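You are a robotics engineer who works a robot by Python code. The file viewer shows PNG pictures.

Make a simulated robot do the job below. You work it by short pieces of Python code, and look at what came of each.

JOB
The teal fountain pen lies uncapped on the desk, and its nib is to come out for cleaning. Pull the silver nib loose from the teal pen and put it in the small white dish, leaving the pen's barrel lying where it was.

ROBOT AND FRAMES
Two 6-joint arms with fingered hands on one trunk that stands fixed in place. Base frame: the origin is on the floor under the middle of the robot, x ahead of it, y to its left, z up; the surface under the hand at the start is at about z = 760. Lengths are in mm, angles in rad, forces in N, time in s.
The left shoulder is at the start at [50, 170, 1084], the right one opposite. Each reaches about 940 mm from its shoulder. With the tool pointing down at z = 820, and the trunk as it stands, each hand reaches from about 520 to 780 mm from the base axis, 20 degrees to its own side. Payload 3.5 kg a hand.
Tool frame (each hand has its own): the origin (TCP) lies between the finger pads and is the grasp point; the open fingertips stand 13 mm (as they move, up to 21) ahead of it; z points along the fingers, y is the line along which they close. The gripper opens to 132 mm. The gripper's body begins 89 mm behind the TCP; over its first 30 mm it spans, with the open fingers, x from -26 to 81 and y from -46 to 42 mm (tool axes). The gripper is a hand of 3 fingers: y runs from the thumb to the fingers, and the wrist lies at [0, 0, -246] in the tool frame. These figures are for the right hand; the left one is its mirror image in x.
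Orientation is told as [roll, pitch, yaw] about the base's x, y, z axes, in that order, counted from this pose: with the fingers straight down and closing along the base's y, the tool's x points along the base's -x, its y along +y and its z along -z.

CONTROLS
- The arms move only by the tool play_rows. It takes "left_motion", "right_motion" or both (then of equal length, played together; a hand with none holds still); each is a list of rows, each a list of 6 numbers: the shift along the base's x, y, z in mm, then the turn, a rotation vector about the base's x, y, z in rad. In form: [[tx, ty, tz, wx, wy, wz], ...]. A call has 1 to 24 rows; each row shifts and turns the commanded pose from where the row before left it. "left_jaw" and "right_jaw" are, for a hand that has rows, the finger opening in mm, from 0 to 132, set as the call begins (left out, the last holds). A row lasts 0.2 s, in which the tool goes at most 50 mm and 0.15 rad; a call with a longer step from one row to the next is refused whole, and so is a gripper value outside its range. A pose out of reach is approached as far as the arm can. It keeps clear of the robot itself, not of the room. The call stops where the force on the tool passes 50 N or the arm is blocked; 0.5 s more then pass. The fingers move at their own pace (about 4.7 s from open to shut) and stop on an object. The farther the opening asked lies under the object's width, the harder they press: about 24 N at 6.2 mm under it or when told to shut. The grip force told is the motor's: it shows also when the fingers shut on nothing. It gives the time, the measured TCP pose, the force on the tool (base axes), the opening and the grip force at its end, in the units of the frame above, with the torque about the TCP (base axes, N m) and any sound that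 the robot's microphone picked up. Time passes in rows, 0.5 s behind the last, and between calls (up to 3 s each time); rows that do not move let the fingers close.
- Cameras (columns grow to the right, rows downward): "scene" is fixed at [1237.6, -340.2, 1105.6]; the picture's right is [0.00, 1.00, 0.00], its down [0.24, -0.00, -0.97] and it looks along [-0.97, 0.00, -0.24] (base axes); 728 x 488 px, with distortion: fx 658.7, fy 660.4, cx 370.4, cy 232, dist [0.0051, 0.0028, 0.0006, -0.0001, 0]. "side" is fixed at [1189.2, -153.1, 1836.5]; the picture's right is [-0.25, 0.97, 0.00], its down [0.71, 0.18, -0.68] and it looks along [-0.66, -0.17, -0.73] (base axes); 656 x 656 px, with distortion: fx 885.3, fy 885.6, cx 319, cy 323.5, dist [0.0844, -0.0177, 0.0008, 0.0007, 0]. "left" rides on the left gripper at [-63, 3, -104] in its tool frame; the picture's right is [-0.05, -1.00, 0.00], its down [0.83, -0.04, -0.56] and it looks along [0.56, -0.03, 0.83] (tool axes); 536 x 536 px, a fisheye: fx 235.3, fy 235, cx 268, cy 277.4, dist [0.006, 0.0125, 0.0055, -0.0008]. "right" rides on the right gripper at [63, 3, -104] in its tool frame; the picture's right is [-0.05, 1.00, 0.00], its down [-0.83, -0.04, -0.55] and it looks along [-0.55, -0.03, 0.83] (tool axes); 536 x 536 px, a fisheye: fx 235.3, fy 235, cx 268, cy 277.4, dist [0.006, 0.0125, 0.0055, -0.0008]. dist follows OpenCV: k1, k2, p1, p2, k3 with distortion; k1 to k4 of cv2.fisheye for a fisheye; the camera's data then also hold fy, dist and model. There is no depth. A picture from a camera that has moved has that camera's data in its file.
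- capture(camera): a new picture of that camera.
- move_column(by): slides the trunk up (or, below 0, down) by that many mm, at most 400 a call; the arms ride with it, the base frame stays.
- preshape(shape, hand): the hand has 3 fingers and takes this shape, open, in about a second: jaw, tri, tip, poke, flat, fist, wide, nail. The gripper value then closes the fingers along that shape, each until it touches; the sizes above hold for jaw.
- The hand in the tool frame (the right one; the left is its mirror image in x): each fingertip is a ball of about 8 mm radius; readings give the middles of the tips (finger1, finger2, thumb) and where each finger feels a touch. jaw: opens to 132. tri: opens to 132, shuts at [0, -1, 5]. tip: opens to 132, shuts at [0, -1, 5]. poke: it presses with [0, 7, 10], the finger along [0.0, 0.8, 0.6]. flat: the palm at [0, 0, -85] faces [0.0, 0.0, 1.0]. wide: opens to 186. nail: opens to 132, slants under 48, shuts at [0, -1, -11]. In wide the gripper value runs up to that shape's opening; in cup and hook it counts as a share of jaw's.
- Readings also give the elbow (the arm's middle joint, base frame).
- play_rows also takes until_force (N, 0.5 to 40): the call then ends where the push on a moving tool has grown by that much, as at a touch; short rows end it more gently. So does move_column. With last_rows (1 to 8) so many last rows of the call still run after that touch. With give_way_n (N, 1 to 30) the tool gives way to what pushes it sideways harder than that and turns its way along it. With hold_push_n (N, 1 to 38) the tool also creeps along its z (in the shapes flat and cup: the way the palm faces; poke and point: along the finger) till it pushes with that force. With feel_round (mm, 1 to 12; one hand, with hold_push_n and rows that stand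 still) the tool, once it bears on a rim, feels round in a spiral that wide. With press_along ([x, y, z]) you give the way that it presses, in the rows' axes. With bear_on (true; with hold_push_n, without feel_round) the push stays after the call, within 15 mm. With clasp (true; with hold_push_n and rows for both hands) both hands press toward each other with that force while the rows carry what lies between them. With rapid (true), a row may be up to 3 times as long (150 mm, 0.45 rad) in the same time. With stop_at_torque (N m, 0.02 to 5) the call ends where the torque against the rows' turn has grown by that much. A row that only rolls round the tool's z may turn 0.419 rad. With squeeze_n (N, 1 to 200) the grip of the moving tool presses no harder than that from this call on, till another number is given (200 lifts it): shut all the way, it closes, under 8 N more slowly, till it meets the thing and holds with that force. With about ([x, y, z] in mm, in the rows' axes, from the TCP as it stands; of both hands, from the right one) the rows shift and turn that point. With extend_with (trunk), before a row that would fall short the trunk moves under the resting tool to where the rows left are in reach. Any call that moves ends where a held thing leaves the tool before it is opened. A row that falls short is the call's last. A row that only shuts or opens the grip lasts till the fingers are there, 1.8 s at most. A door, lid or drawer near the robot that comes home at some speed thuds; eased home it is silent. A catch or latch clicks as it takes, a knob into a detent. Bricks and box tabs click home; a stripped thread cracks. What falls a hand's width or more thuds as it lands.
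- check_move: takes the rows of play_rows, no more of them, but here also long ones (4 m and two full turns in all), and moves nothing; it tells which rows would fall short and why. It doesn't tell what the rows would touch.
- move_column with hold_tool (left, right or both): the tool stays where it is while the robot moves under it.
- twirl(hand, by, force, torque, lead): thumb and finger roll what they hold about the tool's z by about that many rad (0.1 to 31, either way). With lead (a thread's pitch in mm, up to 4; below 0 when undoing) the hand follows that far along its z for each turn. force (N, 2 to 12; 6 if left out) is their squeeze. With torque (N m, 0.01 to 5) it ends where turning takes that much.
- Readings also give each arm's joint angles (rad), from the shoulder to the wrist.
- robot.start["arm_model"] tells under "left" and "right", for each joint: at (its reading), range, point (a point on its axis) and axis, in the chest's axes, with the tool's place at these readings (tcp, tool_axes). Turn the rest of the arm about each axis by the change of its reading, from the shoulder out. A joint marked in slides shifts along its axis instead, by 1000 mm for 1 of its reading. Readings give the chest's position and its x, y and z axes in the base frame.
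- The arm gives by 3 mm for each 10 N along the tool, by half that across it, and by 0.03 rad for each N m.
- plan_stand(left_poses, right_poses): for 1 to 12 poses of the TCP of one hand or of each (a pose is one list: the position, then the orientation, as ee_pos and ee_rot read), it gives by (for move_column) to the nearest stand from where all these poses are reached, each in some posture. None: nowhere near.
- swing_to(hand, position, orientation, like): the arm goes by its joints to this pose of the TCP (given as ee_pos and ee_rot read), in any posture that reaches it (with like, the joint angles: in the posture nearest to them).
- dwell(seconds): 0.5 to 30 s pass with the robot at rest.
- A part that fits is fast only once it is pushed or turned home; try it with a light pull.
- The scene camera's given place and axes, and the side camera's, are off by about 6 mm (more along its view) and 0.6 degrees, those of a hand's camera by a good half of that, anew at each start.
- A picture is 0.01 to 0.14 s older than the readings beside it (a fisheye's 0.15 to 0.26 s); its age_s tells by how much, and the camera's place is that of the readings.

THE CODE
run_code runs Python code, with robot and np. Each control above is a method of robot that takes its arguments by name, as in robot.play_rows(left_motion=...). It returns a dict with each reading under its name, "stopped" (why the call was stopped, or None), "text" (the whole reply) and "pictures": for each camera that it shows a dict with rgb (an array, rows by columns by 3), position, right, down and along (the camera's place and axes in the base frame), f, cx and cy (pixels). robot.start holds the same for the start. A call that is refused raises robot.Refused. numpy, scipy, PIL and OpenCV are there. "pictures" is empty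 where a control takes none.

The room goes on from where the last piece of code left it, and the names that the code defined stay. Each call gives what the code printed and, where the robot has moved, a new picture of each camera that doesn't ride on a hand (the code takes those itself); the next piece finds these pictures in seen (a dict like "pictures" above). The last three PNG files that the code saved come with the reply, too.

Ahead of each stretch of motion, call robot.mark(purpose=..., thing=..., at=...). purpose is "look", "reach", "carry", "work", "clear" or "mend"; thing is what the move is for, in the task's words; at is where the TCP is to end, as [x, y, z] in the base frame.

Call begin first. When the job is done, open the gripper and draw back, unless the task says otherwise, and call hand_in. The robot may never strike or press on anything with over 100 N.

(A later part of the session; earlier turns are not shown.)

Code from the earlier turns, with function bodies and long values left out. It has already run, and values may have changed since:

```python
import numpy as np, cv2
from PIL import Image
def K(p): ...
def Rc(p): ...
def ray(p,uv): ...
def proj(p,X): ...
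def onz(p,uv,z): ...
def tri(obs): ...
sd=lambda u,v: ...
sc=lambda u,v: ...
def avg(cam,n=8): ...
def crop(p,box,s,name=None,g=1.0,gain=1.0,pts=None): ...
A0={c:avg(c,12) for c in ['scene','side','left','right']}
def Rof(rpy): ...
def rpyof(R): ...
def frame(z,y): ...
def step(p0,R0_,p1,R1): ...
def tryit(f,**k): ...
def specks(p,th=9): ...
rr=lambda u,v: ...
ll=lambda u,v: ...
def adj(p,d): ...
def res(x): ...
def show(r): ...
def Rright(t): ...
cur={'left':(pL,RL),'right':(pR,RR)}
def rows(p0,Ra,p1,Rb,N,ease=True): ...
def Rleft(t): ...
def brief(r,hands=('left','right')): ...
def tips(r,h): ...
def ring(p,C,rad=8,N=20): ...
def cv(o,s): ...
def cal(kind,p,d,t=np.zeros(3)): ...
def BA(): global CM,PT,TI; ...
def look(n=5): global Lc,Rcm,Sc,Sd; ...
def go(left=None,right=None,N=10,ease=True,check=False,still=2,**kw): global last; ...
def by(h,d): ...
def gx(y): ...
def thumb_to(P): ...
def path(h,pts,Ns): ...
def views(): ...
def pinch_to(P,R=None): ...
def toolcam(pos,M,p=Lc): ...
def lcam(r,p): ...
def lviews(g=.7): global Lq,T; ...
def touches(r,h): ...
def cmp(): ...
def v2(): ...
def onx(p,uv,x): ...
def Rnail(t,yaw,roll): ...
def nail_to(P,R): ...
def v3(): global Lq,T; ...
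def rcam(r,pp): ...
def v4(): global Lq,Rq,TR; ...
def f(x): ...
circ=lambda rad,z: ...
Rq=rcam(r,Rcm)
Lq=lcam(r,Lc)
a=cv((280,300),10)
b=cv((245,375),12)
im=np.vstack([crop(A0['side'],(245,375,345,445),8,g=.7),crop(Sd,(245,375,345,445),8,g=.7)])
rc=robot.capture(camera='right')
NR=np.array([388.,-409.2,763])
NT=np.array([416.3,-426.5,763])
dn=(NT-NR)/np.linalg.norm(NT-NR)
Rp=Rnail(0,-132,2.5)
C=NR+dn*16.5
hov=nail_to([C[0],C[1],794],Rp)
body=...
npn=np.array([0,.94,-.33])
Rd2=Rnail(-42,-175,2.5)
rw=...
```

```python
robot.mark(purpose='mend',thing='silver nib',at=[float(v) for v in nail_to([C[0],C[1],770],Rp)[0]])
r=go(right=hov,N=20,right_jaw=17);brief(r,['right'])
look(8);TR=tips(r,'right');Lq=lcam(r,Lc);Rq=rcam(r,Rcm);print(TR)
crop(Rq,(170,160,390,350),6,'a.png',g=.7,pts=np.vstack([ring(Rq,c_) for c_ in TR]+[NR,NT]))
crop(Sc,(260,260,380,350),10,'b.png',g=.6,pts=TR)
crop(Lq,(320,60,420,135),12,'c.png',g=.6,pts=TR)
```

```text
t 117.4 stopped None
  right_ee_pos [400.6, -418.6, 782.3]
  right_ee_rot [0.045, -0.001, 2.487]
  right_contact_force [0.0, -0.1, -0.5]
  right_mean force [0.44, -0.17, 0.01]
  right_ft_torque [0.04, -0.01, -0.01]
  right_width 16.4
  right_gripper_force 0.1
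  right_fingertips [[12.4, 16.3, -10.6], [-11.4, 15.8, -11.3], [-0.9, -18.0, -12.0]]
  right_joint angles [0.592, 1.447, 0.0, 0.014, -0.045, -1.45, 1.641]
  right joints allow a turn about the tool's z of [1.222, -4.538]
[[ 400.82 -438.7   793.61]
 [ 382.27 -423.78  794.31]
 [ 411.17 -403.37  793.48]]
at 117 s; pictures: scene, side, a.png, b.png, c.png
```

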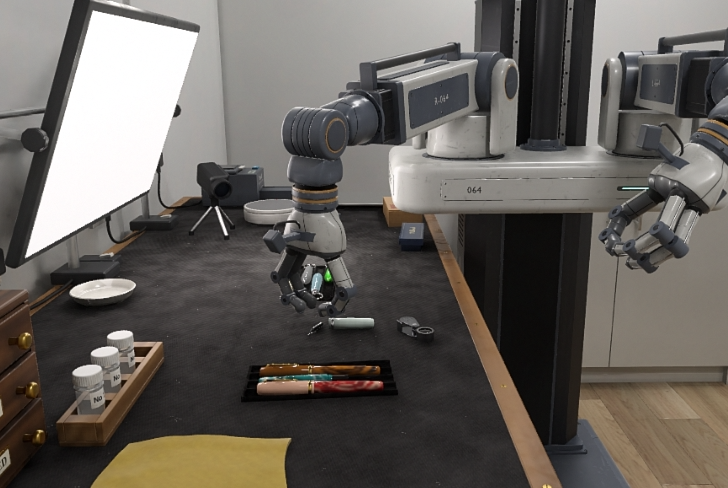

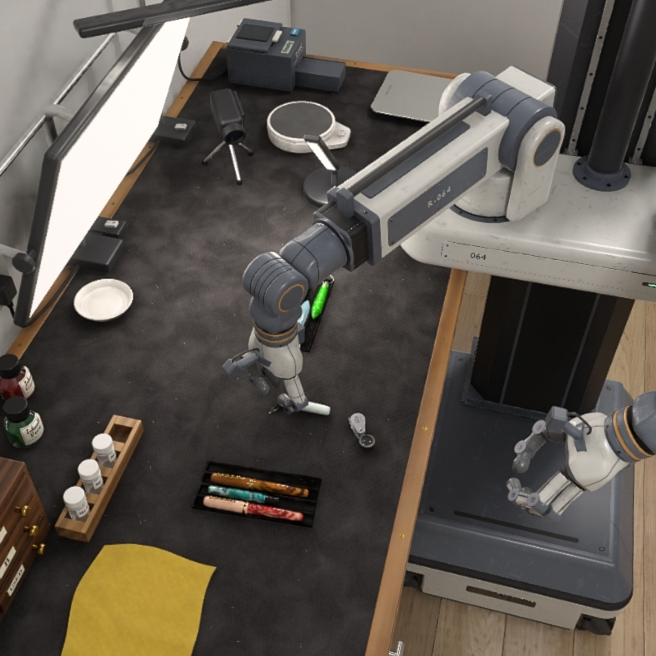

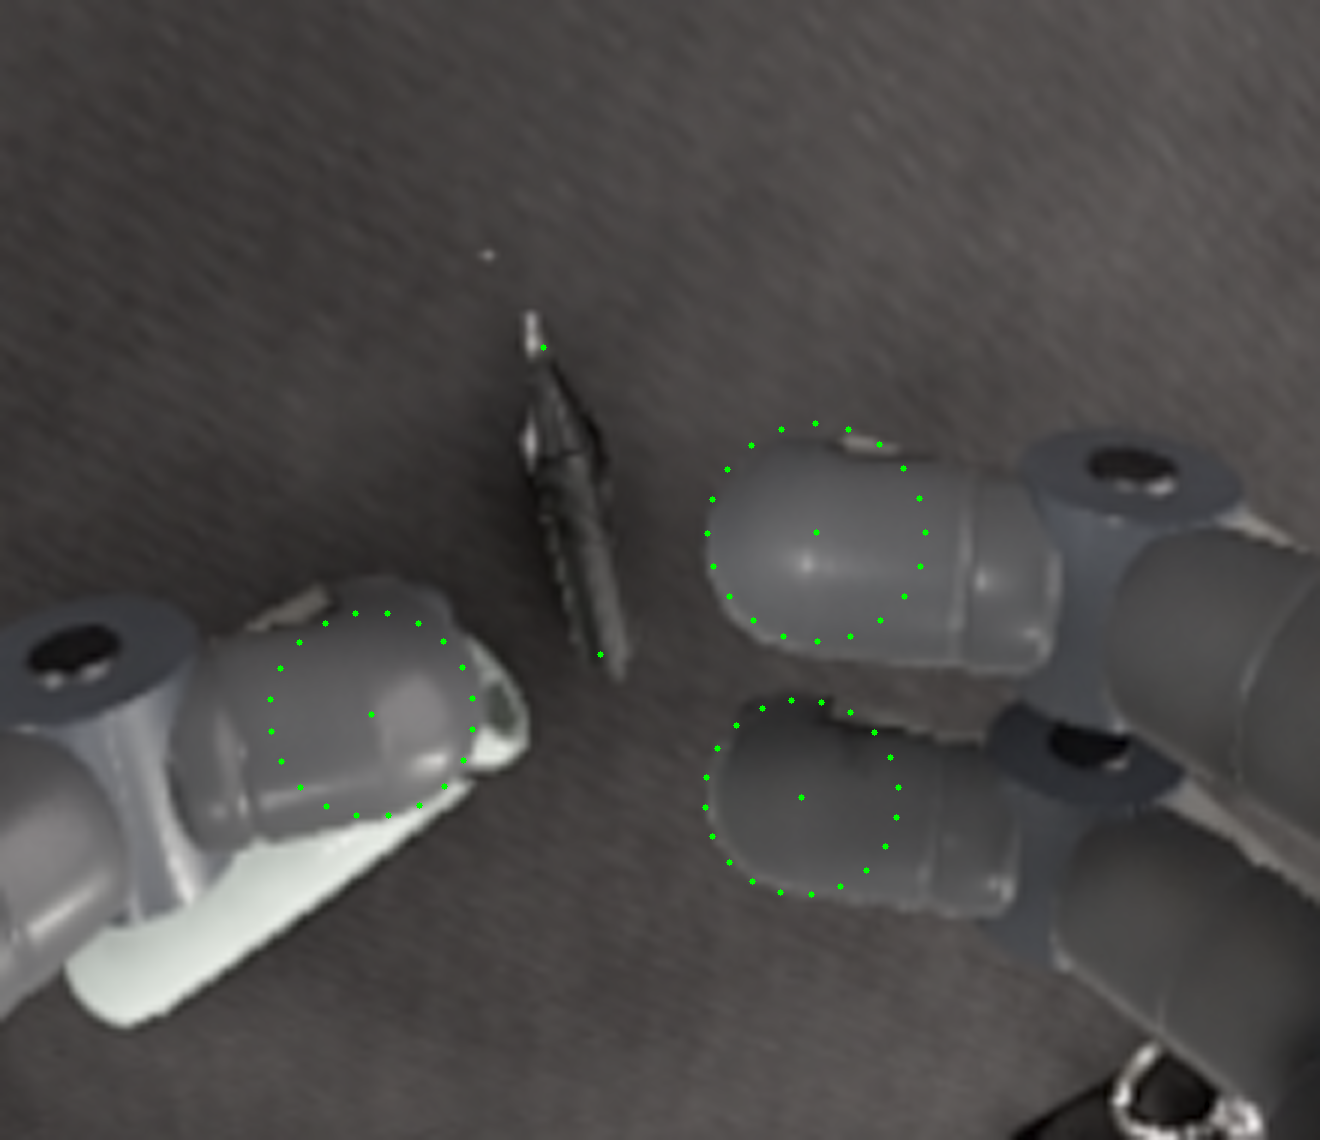

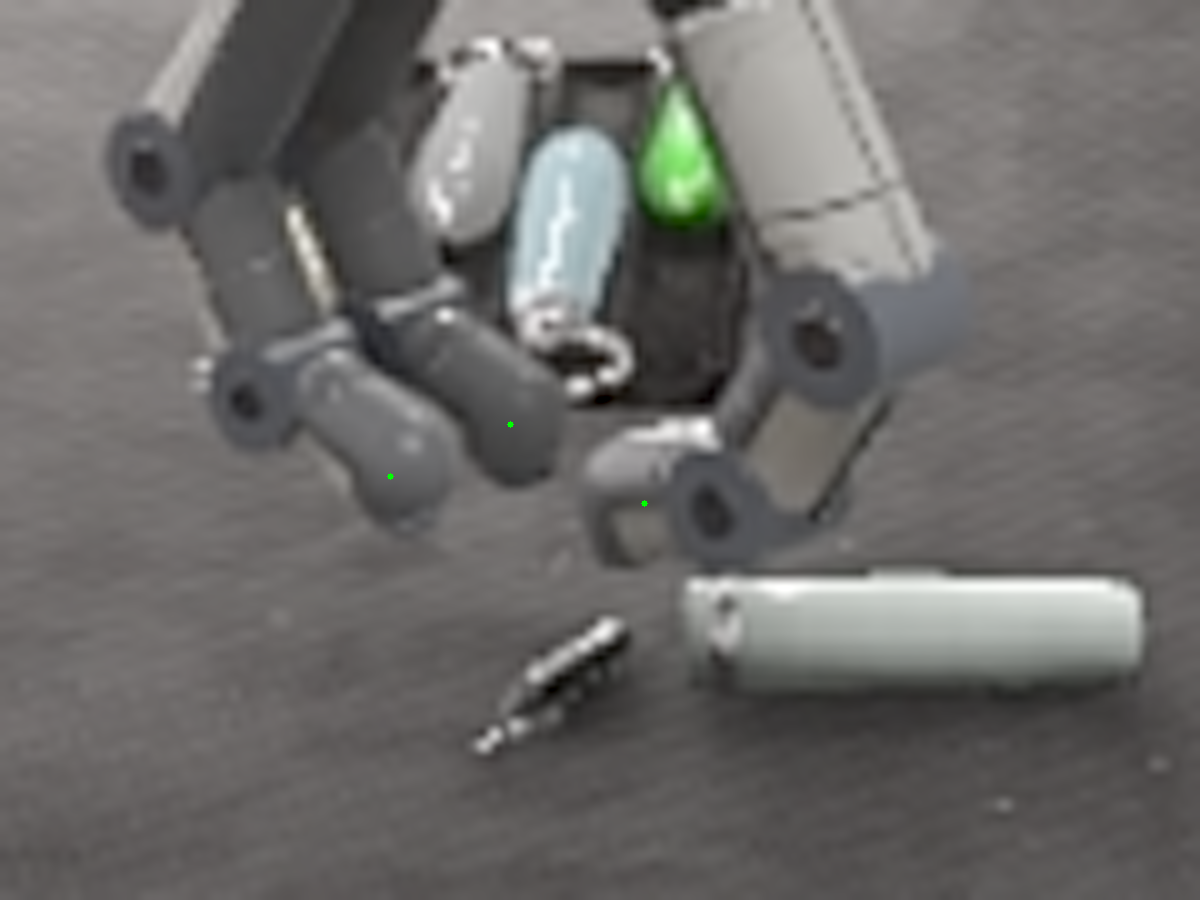

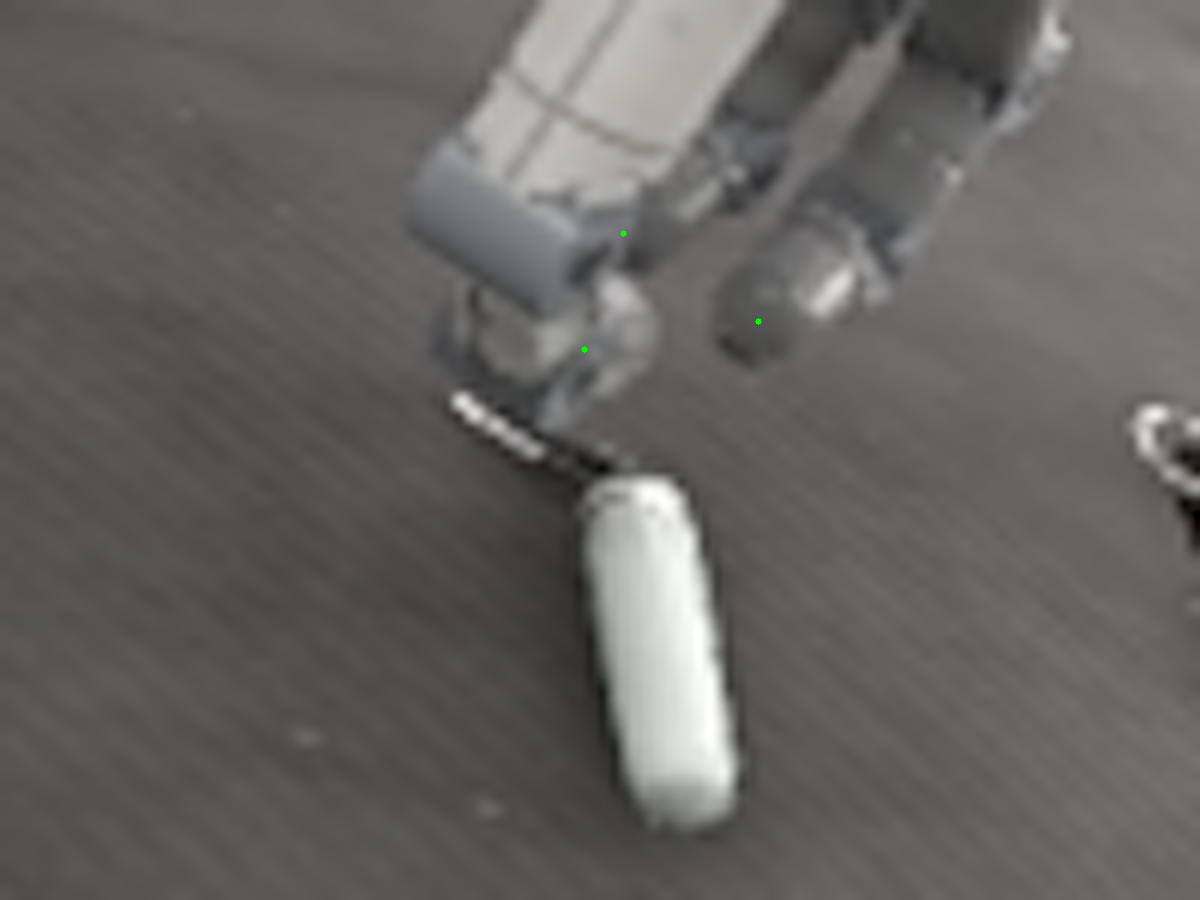

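```python
g6=cv((170,160),6)
P0=np.array(r['right_ee_pos']);R0=Rof(r['right_ee_rot'])
ex_=R0[:,0]*[1,1,0];ex_/=np.linalg.norm(ex_);ey_=np.cross([0,0,-1],ex_)
loc=lambda X:np.round([(X-P0)@ex_,(X-P0)@ey_,X[2]],1)
for nm,uv,z in[('tip',(531,313),762),('shL',(522,455),763),('shR',(608,455),763),('feedfront',(557,456),765),('rear',(604,660),764),('rear2',(612,682),765),('capA',(528,725),770),('capB',(470,628),766)]:
    X=onz(Rq,g6(*uv),z);print(nm,X,loc(X))
print([loc(t) for t in TR])
a=cv((260,260),10);c=cv((320,60),12)
X,e=tri([(Rq,g6(531,316)),(Sc,a(483,746))]);print(X,e,loc(X))
X,e=tri([(Rq,g6(604,668)),(Sc,a(612,634))]);print(X,e,loc(X))
for X in([402.5,-399.5,768],[402.5,-385,768],[387.5,-399.5,768]):print(loc(np.array(X)))
def rect(p,z,S=14,h=40):
    xs=np.arange(-h,h,1/S);Y,X=np.meshgrid(xs,-xs)
    W=P0*[1,1,0]+X[...,None]*ex_+Y[...,None]*ey_+np.array([0,0,z])
    uv=proj(p,W.reshape(-1,3)).reshape(*X.shape,2).astype(np.float32)
    im=cv2.remap(p['f32'],uv[...,0],uv[...,1],cv2.INTER_CUBIC);im=(np.clip(im*1.6/255,0,1)**.7*255).astype(np.uint8).copy()
    for t in TR:
        l=loc(t);cv2.circle(im,(int((l[1]+h)*S),int((h-l[0])*S)),8*S,(0,255,0),1)
    for k in range(-h,h,10):
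        cv2.putText(im,str(k),(int((k+h)*S),15),0,.5,(255,255,0));cv2.putText(im,str(k),(0,int((h-k)*S)),0,.5,(255,255,0))
        for j in range(-h,h,10): cv2.circle(im,((k+h)*S,(h-j)*S),2,(255,255,0),-1)
    return im
Image.fromarray(rect(Rq,763.3)).save('a.png')
capc=np.array([[395+7.5*np.cos(t),y,768+7.5*np.sin(t)] for y in(-399.5,-385,-337) for t in np.linspace(0,6.28,16)])
crop(Rq,(170,200,330,340),8,'b.png',g=.6,pts=capc)
```

```text
tip [ 419.26 -427.63  762.  ] [ 20.3  -4.2 762. ]
shL [ 409.61 -417.95  763.  ] [  6.8  -6.  763. ]
shR [ 404.25 -423.94  763.  ] [  6.1   2.  763. ]
feedfront [ 408.04 -420.84  765.  ] [  7.3  -2.8 765. ]
rear [ 387.75 -409.4   764.  ] [-15.8   0.5 764. ]
rear2 [ 385.72 -408.67  765.  ] [-17.9   1.2 765. ]
capA [ 390.09 -401.14  770.  ] [-19.   -7.4 770. ]
capB [ 400.35 -402.81  766.  ] [ -9.8 -12.4 766. ]
[array([ 12.4,  15.8, 793.6]), array([-11.4,  15.3, 794.3]), array([ -0.9, -18.5, 793.5])]
[ 418.6  -426.27  761.21] [1.0, 1.0] [ 18.9  -4.9 761.2]
[ 387.88 -409.57  765.45] [0.3, 0.3] [-15.6   0.6 765.5]
[-10.1 -16.3 768. ]
[-18.9 -27.8 768. ]
[-22.   -7.2 768. ]
at 117 s; pictures: a.png, b.png
```

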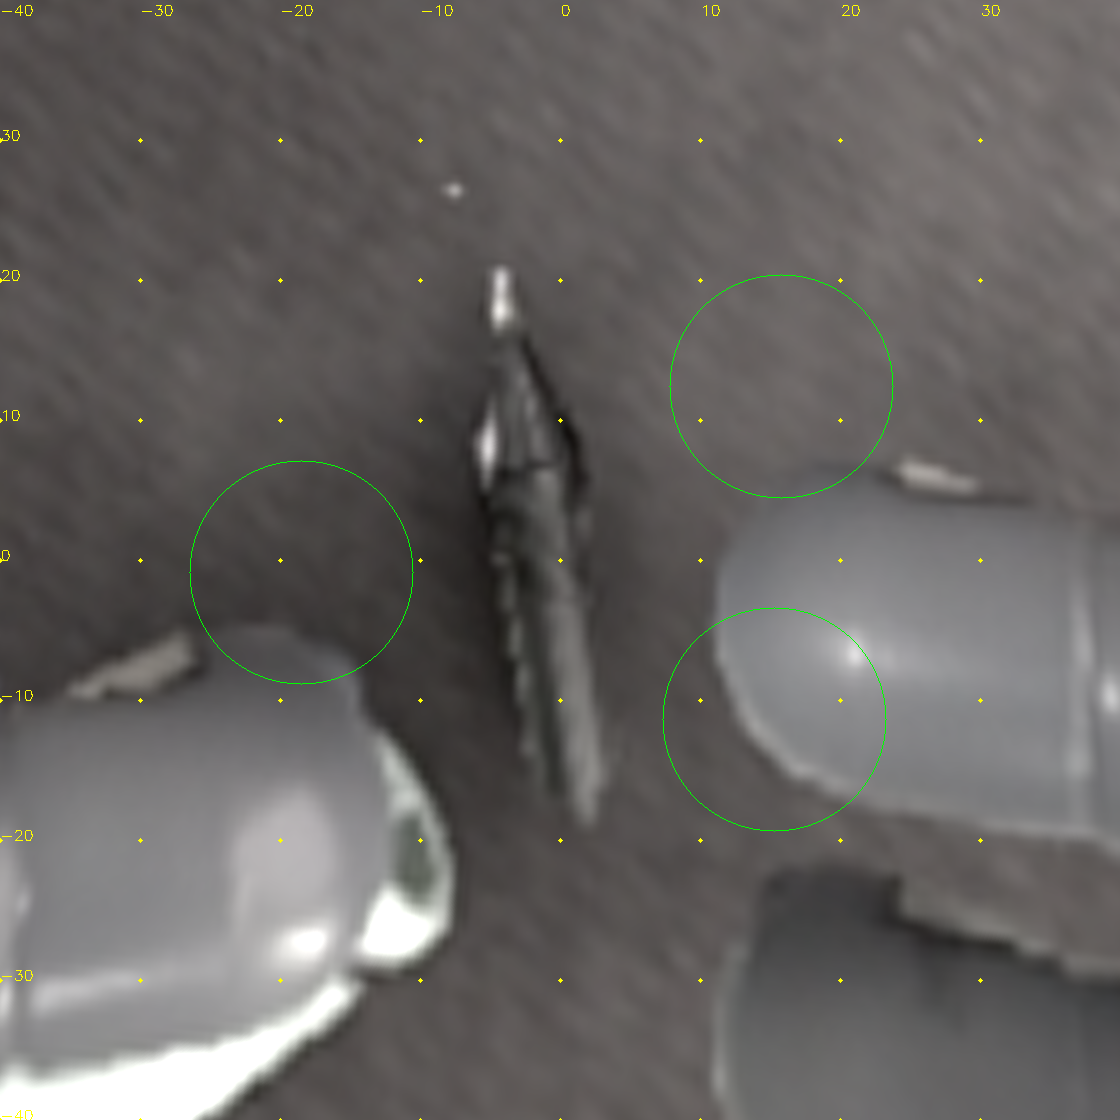

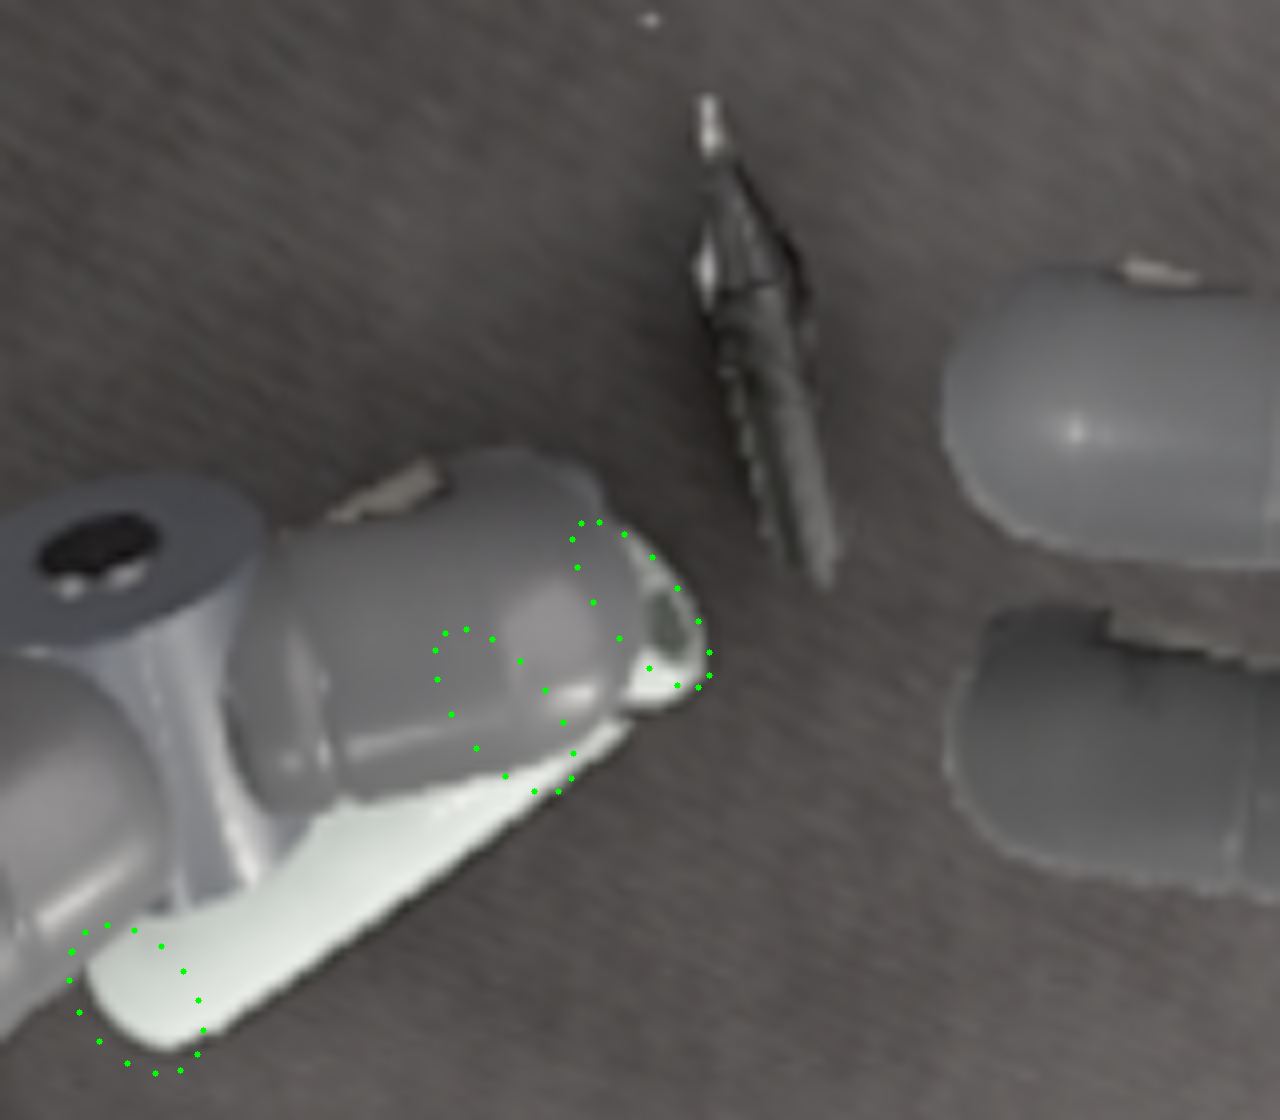

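```python
pg=cur['right'][0]+1.5*ex_+0.5*ey_;pg[2]=761.5
r=go(right=(pg,Rp),N=5,until_force=2.0);brief(r,['right'])
def v5():
    global TR,Lq,Rq
    look(8);TR=tips(r,'right');Lq=lcam(r,Lc);Rq=rcam(r,Rcm);print(TR)
    crop(Rq,(190,190,370,350),7,'a.png',g=.7,gain=1.3)
    uv=proj(Sc,TR.mean(0))[0].astype(int);crop(Sc,(uv[0]-40,uv[1]-30,uv[0]+60,uv[1]+30),12,'b.png',g=.6)
    uv=proj(Lq,TR.mean(0))[0].astype(int);crop(Lq,(uv[0]-40,uv[1]-30,uv[0]+40,uv[1]+35),13,'c.png',g=.6)
v5()
```

```text
t 119.0 stopped None
  right_ee_pos [402.2, -420.8, 761.6]
  right_ee_rot [0.045, -0.001, 2.489]
  right_contact_force [0.1, -0.6, 0.2]
  right_mean force [-0.1, 0.11, 0.04]
  right_ft_torque [0.0, -0.02, 0.01]
  right_width 16.4
  right_gripper_force 0.0
  right_fingertips [[12.4, 16.3, -10.6], [-11.4, 15.8, -11.3], [-0.9, -18.0, -12.0]]
  right_joint angles [0.593, 1.398, 0.0, 0.017, -0.045, -1.401, 1.639]
  right joints allow a turn about the tool's z of [1.222, -4.538]
[[ 402.46 -440.9   772.91]
 [ 383.88 -426.02  773.61]
 [ 412.74 -405.54  772.78]]
at 119 s; pictures: scene, side, a.png, b.png, c.png
```

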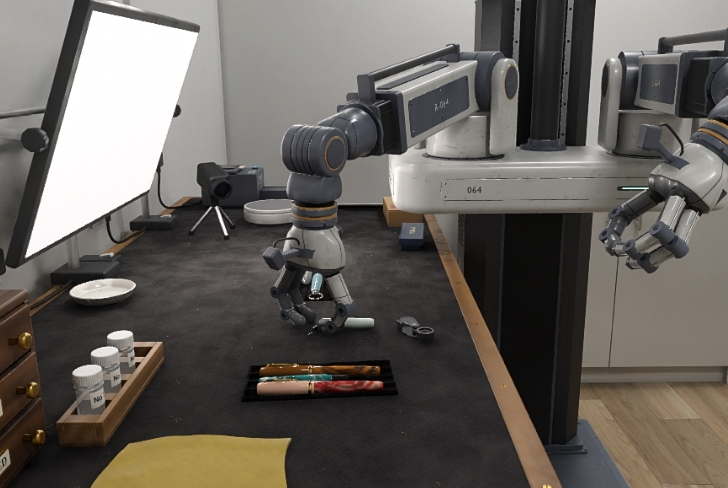

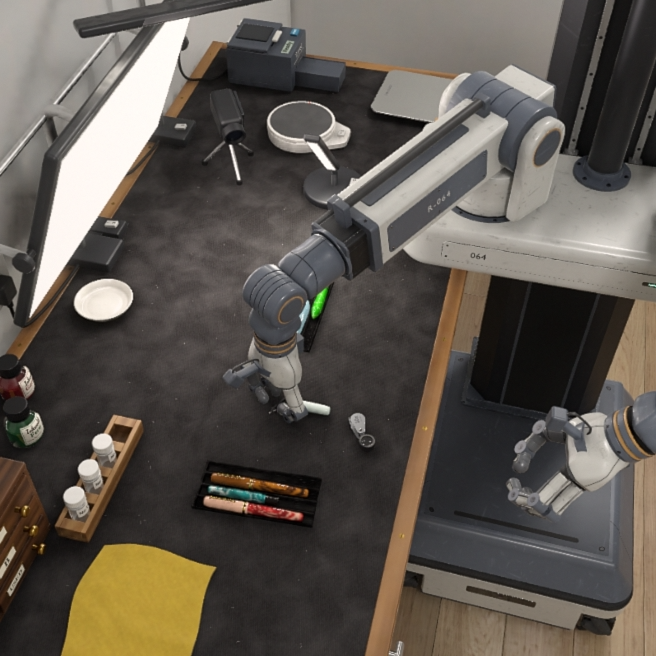

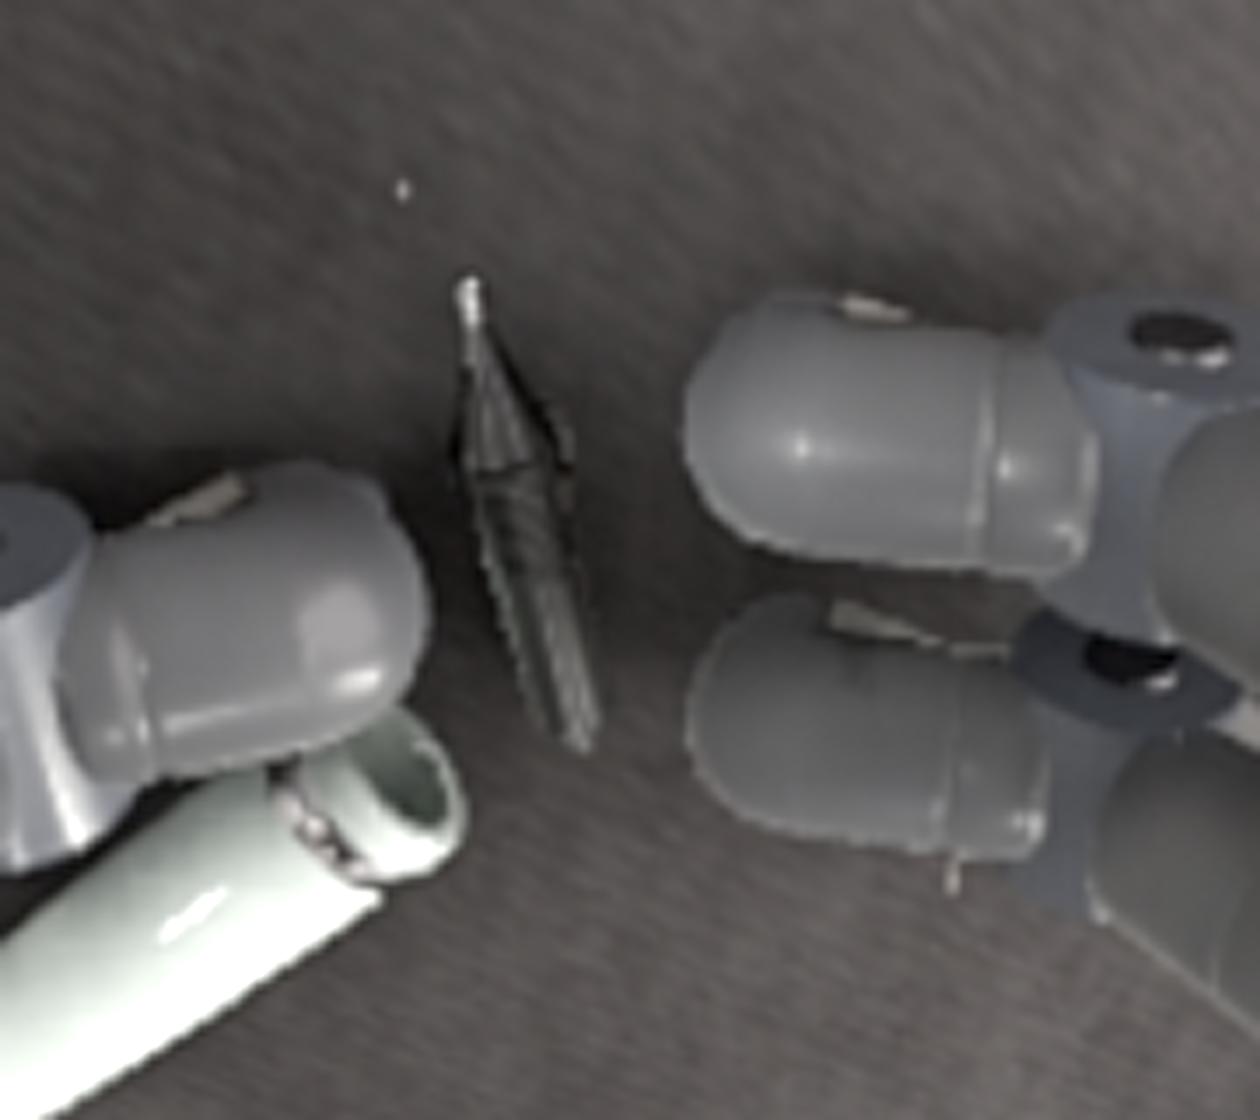

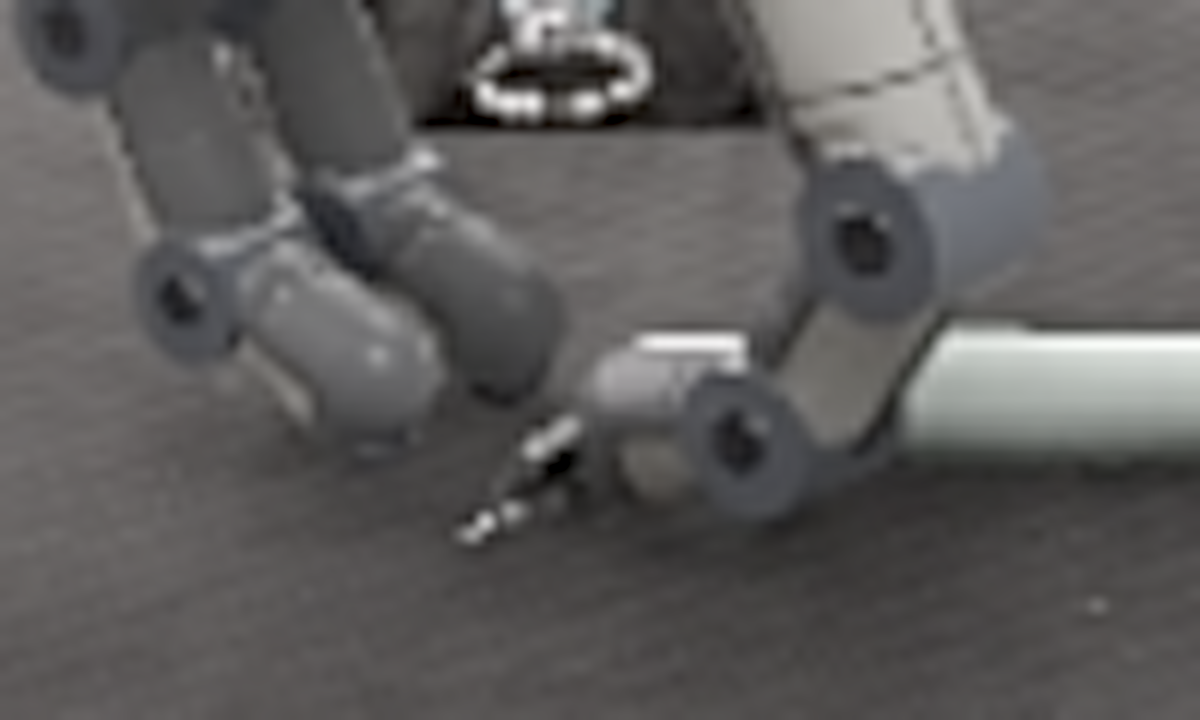

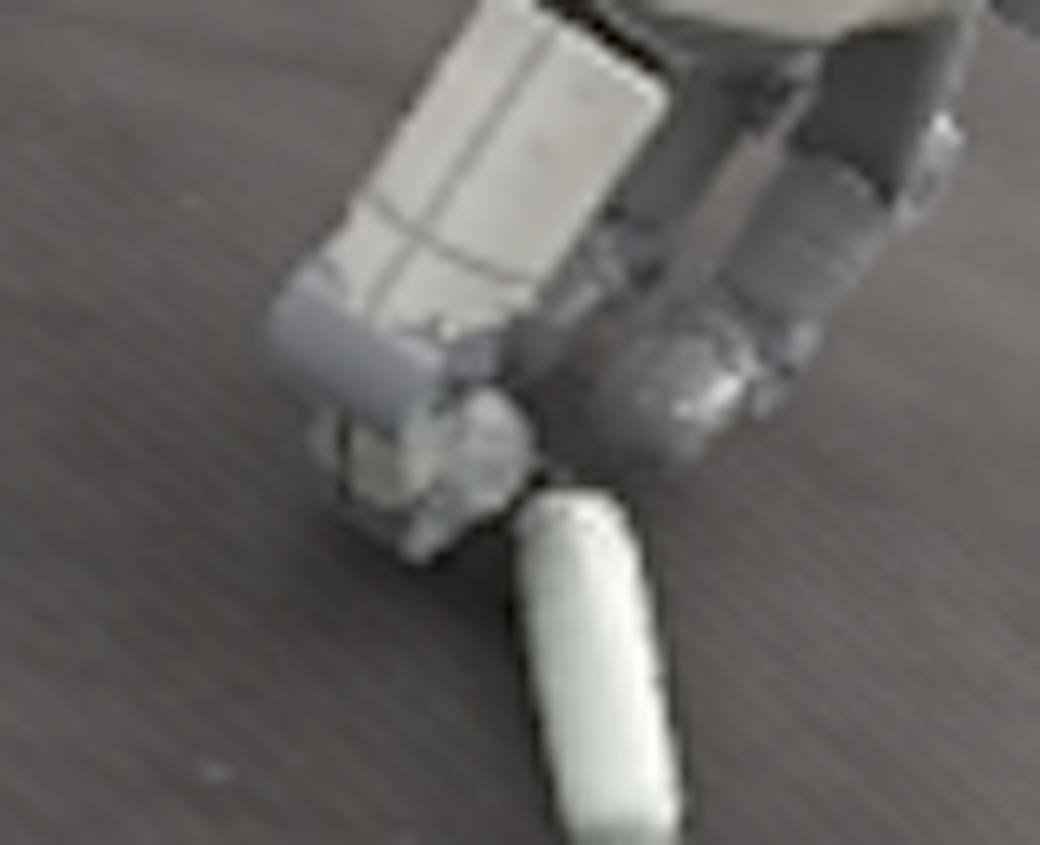

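```python
pg=cur['right'][0]-0.8*ex_-1.5*ey_;pg[2]=758.6
r=go(right=(pg,Rp),N=2,still=4,hold_push_n=2.5);brief(r,['right'])
print([None if t is None else t-c_ for t,c_ in zip(touches(r,'right'),tips(r,'right'))],touches(r,'right'))
```

```text
t 120.5 stopped None
  right_ee_pos [401.2, -418.9, 756.5]
  right_ee_rot [0.044, -0.001, 2.488]
  right_contact_force [1.0, -0.3, 3.1]
  right_mean force [0.19, -0.38, 2.34]
  right_ft_torque [0.02, -0.03, -0.05]
  right_width 17.0
  right_gripper_force 0.0
  right_fingertips [[12.4, 16.3, -10.6], [-11.4, 15.8, -11.3], [0.0, -16.8, -12.0]]
  right_touch [None, None, [-0.5, -18.0, -4.7]]
  right_joint angles [0.592, 1.388, 0.0, 0.017, -0.044, -1.391, 1.642]
  right joints allow a turn about the tool's z of [1.222, -4.538]
[None, None, array([ 0.13,  1.01, -7.35])] [None, None, array([ 411.87, -404.16,  760.4 ])]
at 121 s; pictures: scene, side
```

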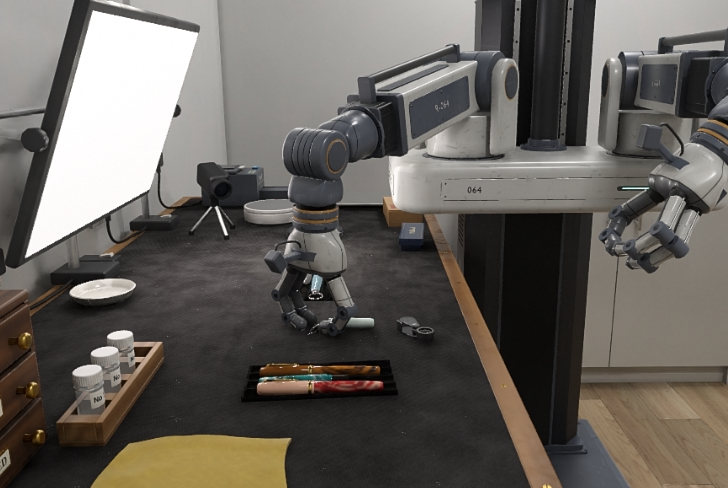

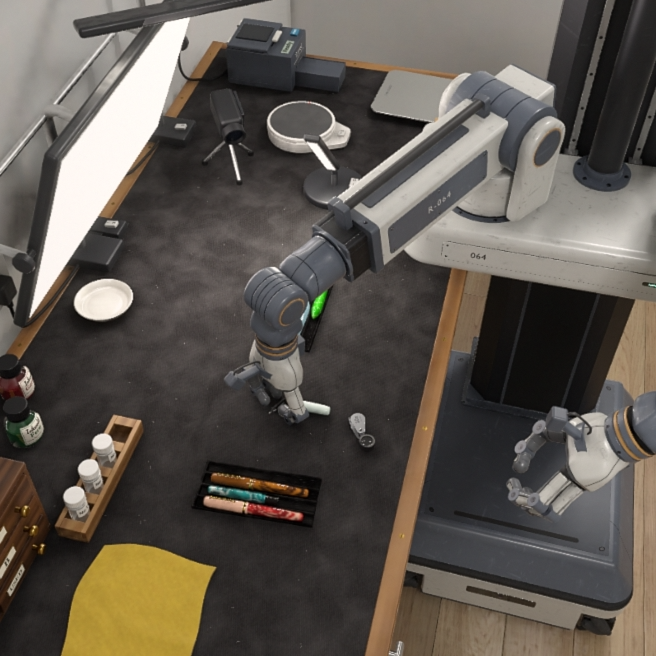

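```python
r=robot.play_rows(right_motion=[[0.]*6]*6,right_jaw=0,squeeze_n=2.5,hold_push_n=2.5);brief(r,['right'])
cur['right']=(np.array(r['right_ee_pos']),Rof(r['right_ee_rot']))
def rel(r): return [None if t is None else np.round(np.array(t)-c_,1) for t,c_ in zip(r.get('right_touch',[None]*3),r['right_fingertips'])]
print(rel(r),touches(r,'right'));print(r['text'][-400:])
v5()
```

```text
t 122.8 stopped None
  right_ee_pos [401.1, -419.2, 756.2]
  right_ee_rot [0.044, -0.004, 2.489]
  right_contact_force [0.1, -0.3, 1.2]
  right_mean force [0.26, -0.31, 2.09]
  right_ft_torque [0.0, 0.0, 0.01]
  right_width 1.9
  right_gripper_force 2.8
  right_fingertips [[11.6, 6.6, -11.4], [-11.6, 6.9, -11.0], [-0.4, -11.3, -13.6]]
  right_touch [[8.8, 1.9, -5.9], [-10.9, 2.0, -7.2], [0.2, -5.7, -7.2]]
  right_joint angles [0.592, 1.388, 0.0, 0.017, -0.045, -1.391, 1.642]
  right joints allow a turn about the tool's z of [1.222, -4.538]
[array([-2.8, -4.7,  5.5]), array([ 0.7, -4.9,  3.8]), array([0.6, 5.6, 6.4])] [array([ 407.12, -425.86,  762.14]), array([ 391.44, -413.93,  763.52]), array([ 404.93, -414.56,  763.14])]
ght_touch: [[8.8, 1.9, -5.9], [-10.9, 2.0, -7.2], [0.2, -5.7, -7.2]]
right_joint angles: [0.592, 1.388, 0.0, 0.017, -0.045, -1.391, 1.642]
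right_elbow: [325.2, -353.5, 1023.2]
right joints allow a turn about the tool's z of: [1.222, -4.538]
trunk travel left (down, up): [-569.0, 141.0]
chest position: [1.4, -0.5, 1083.2]
chest axes: [[1.0, 0.0, -0.0007], [0.0, 1.0, 0.0004], [0.0007, -0.0004, 1.0]]
[[ 406.65 -431.11  767.83]
 [ 388.03 -417.28  767.54]
 [ 408.04 -409.54  769.29]]
at 123 s; pictures: scene, side, a.png, b.png, c.png
```

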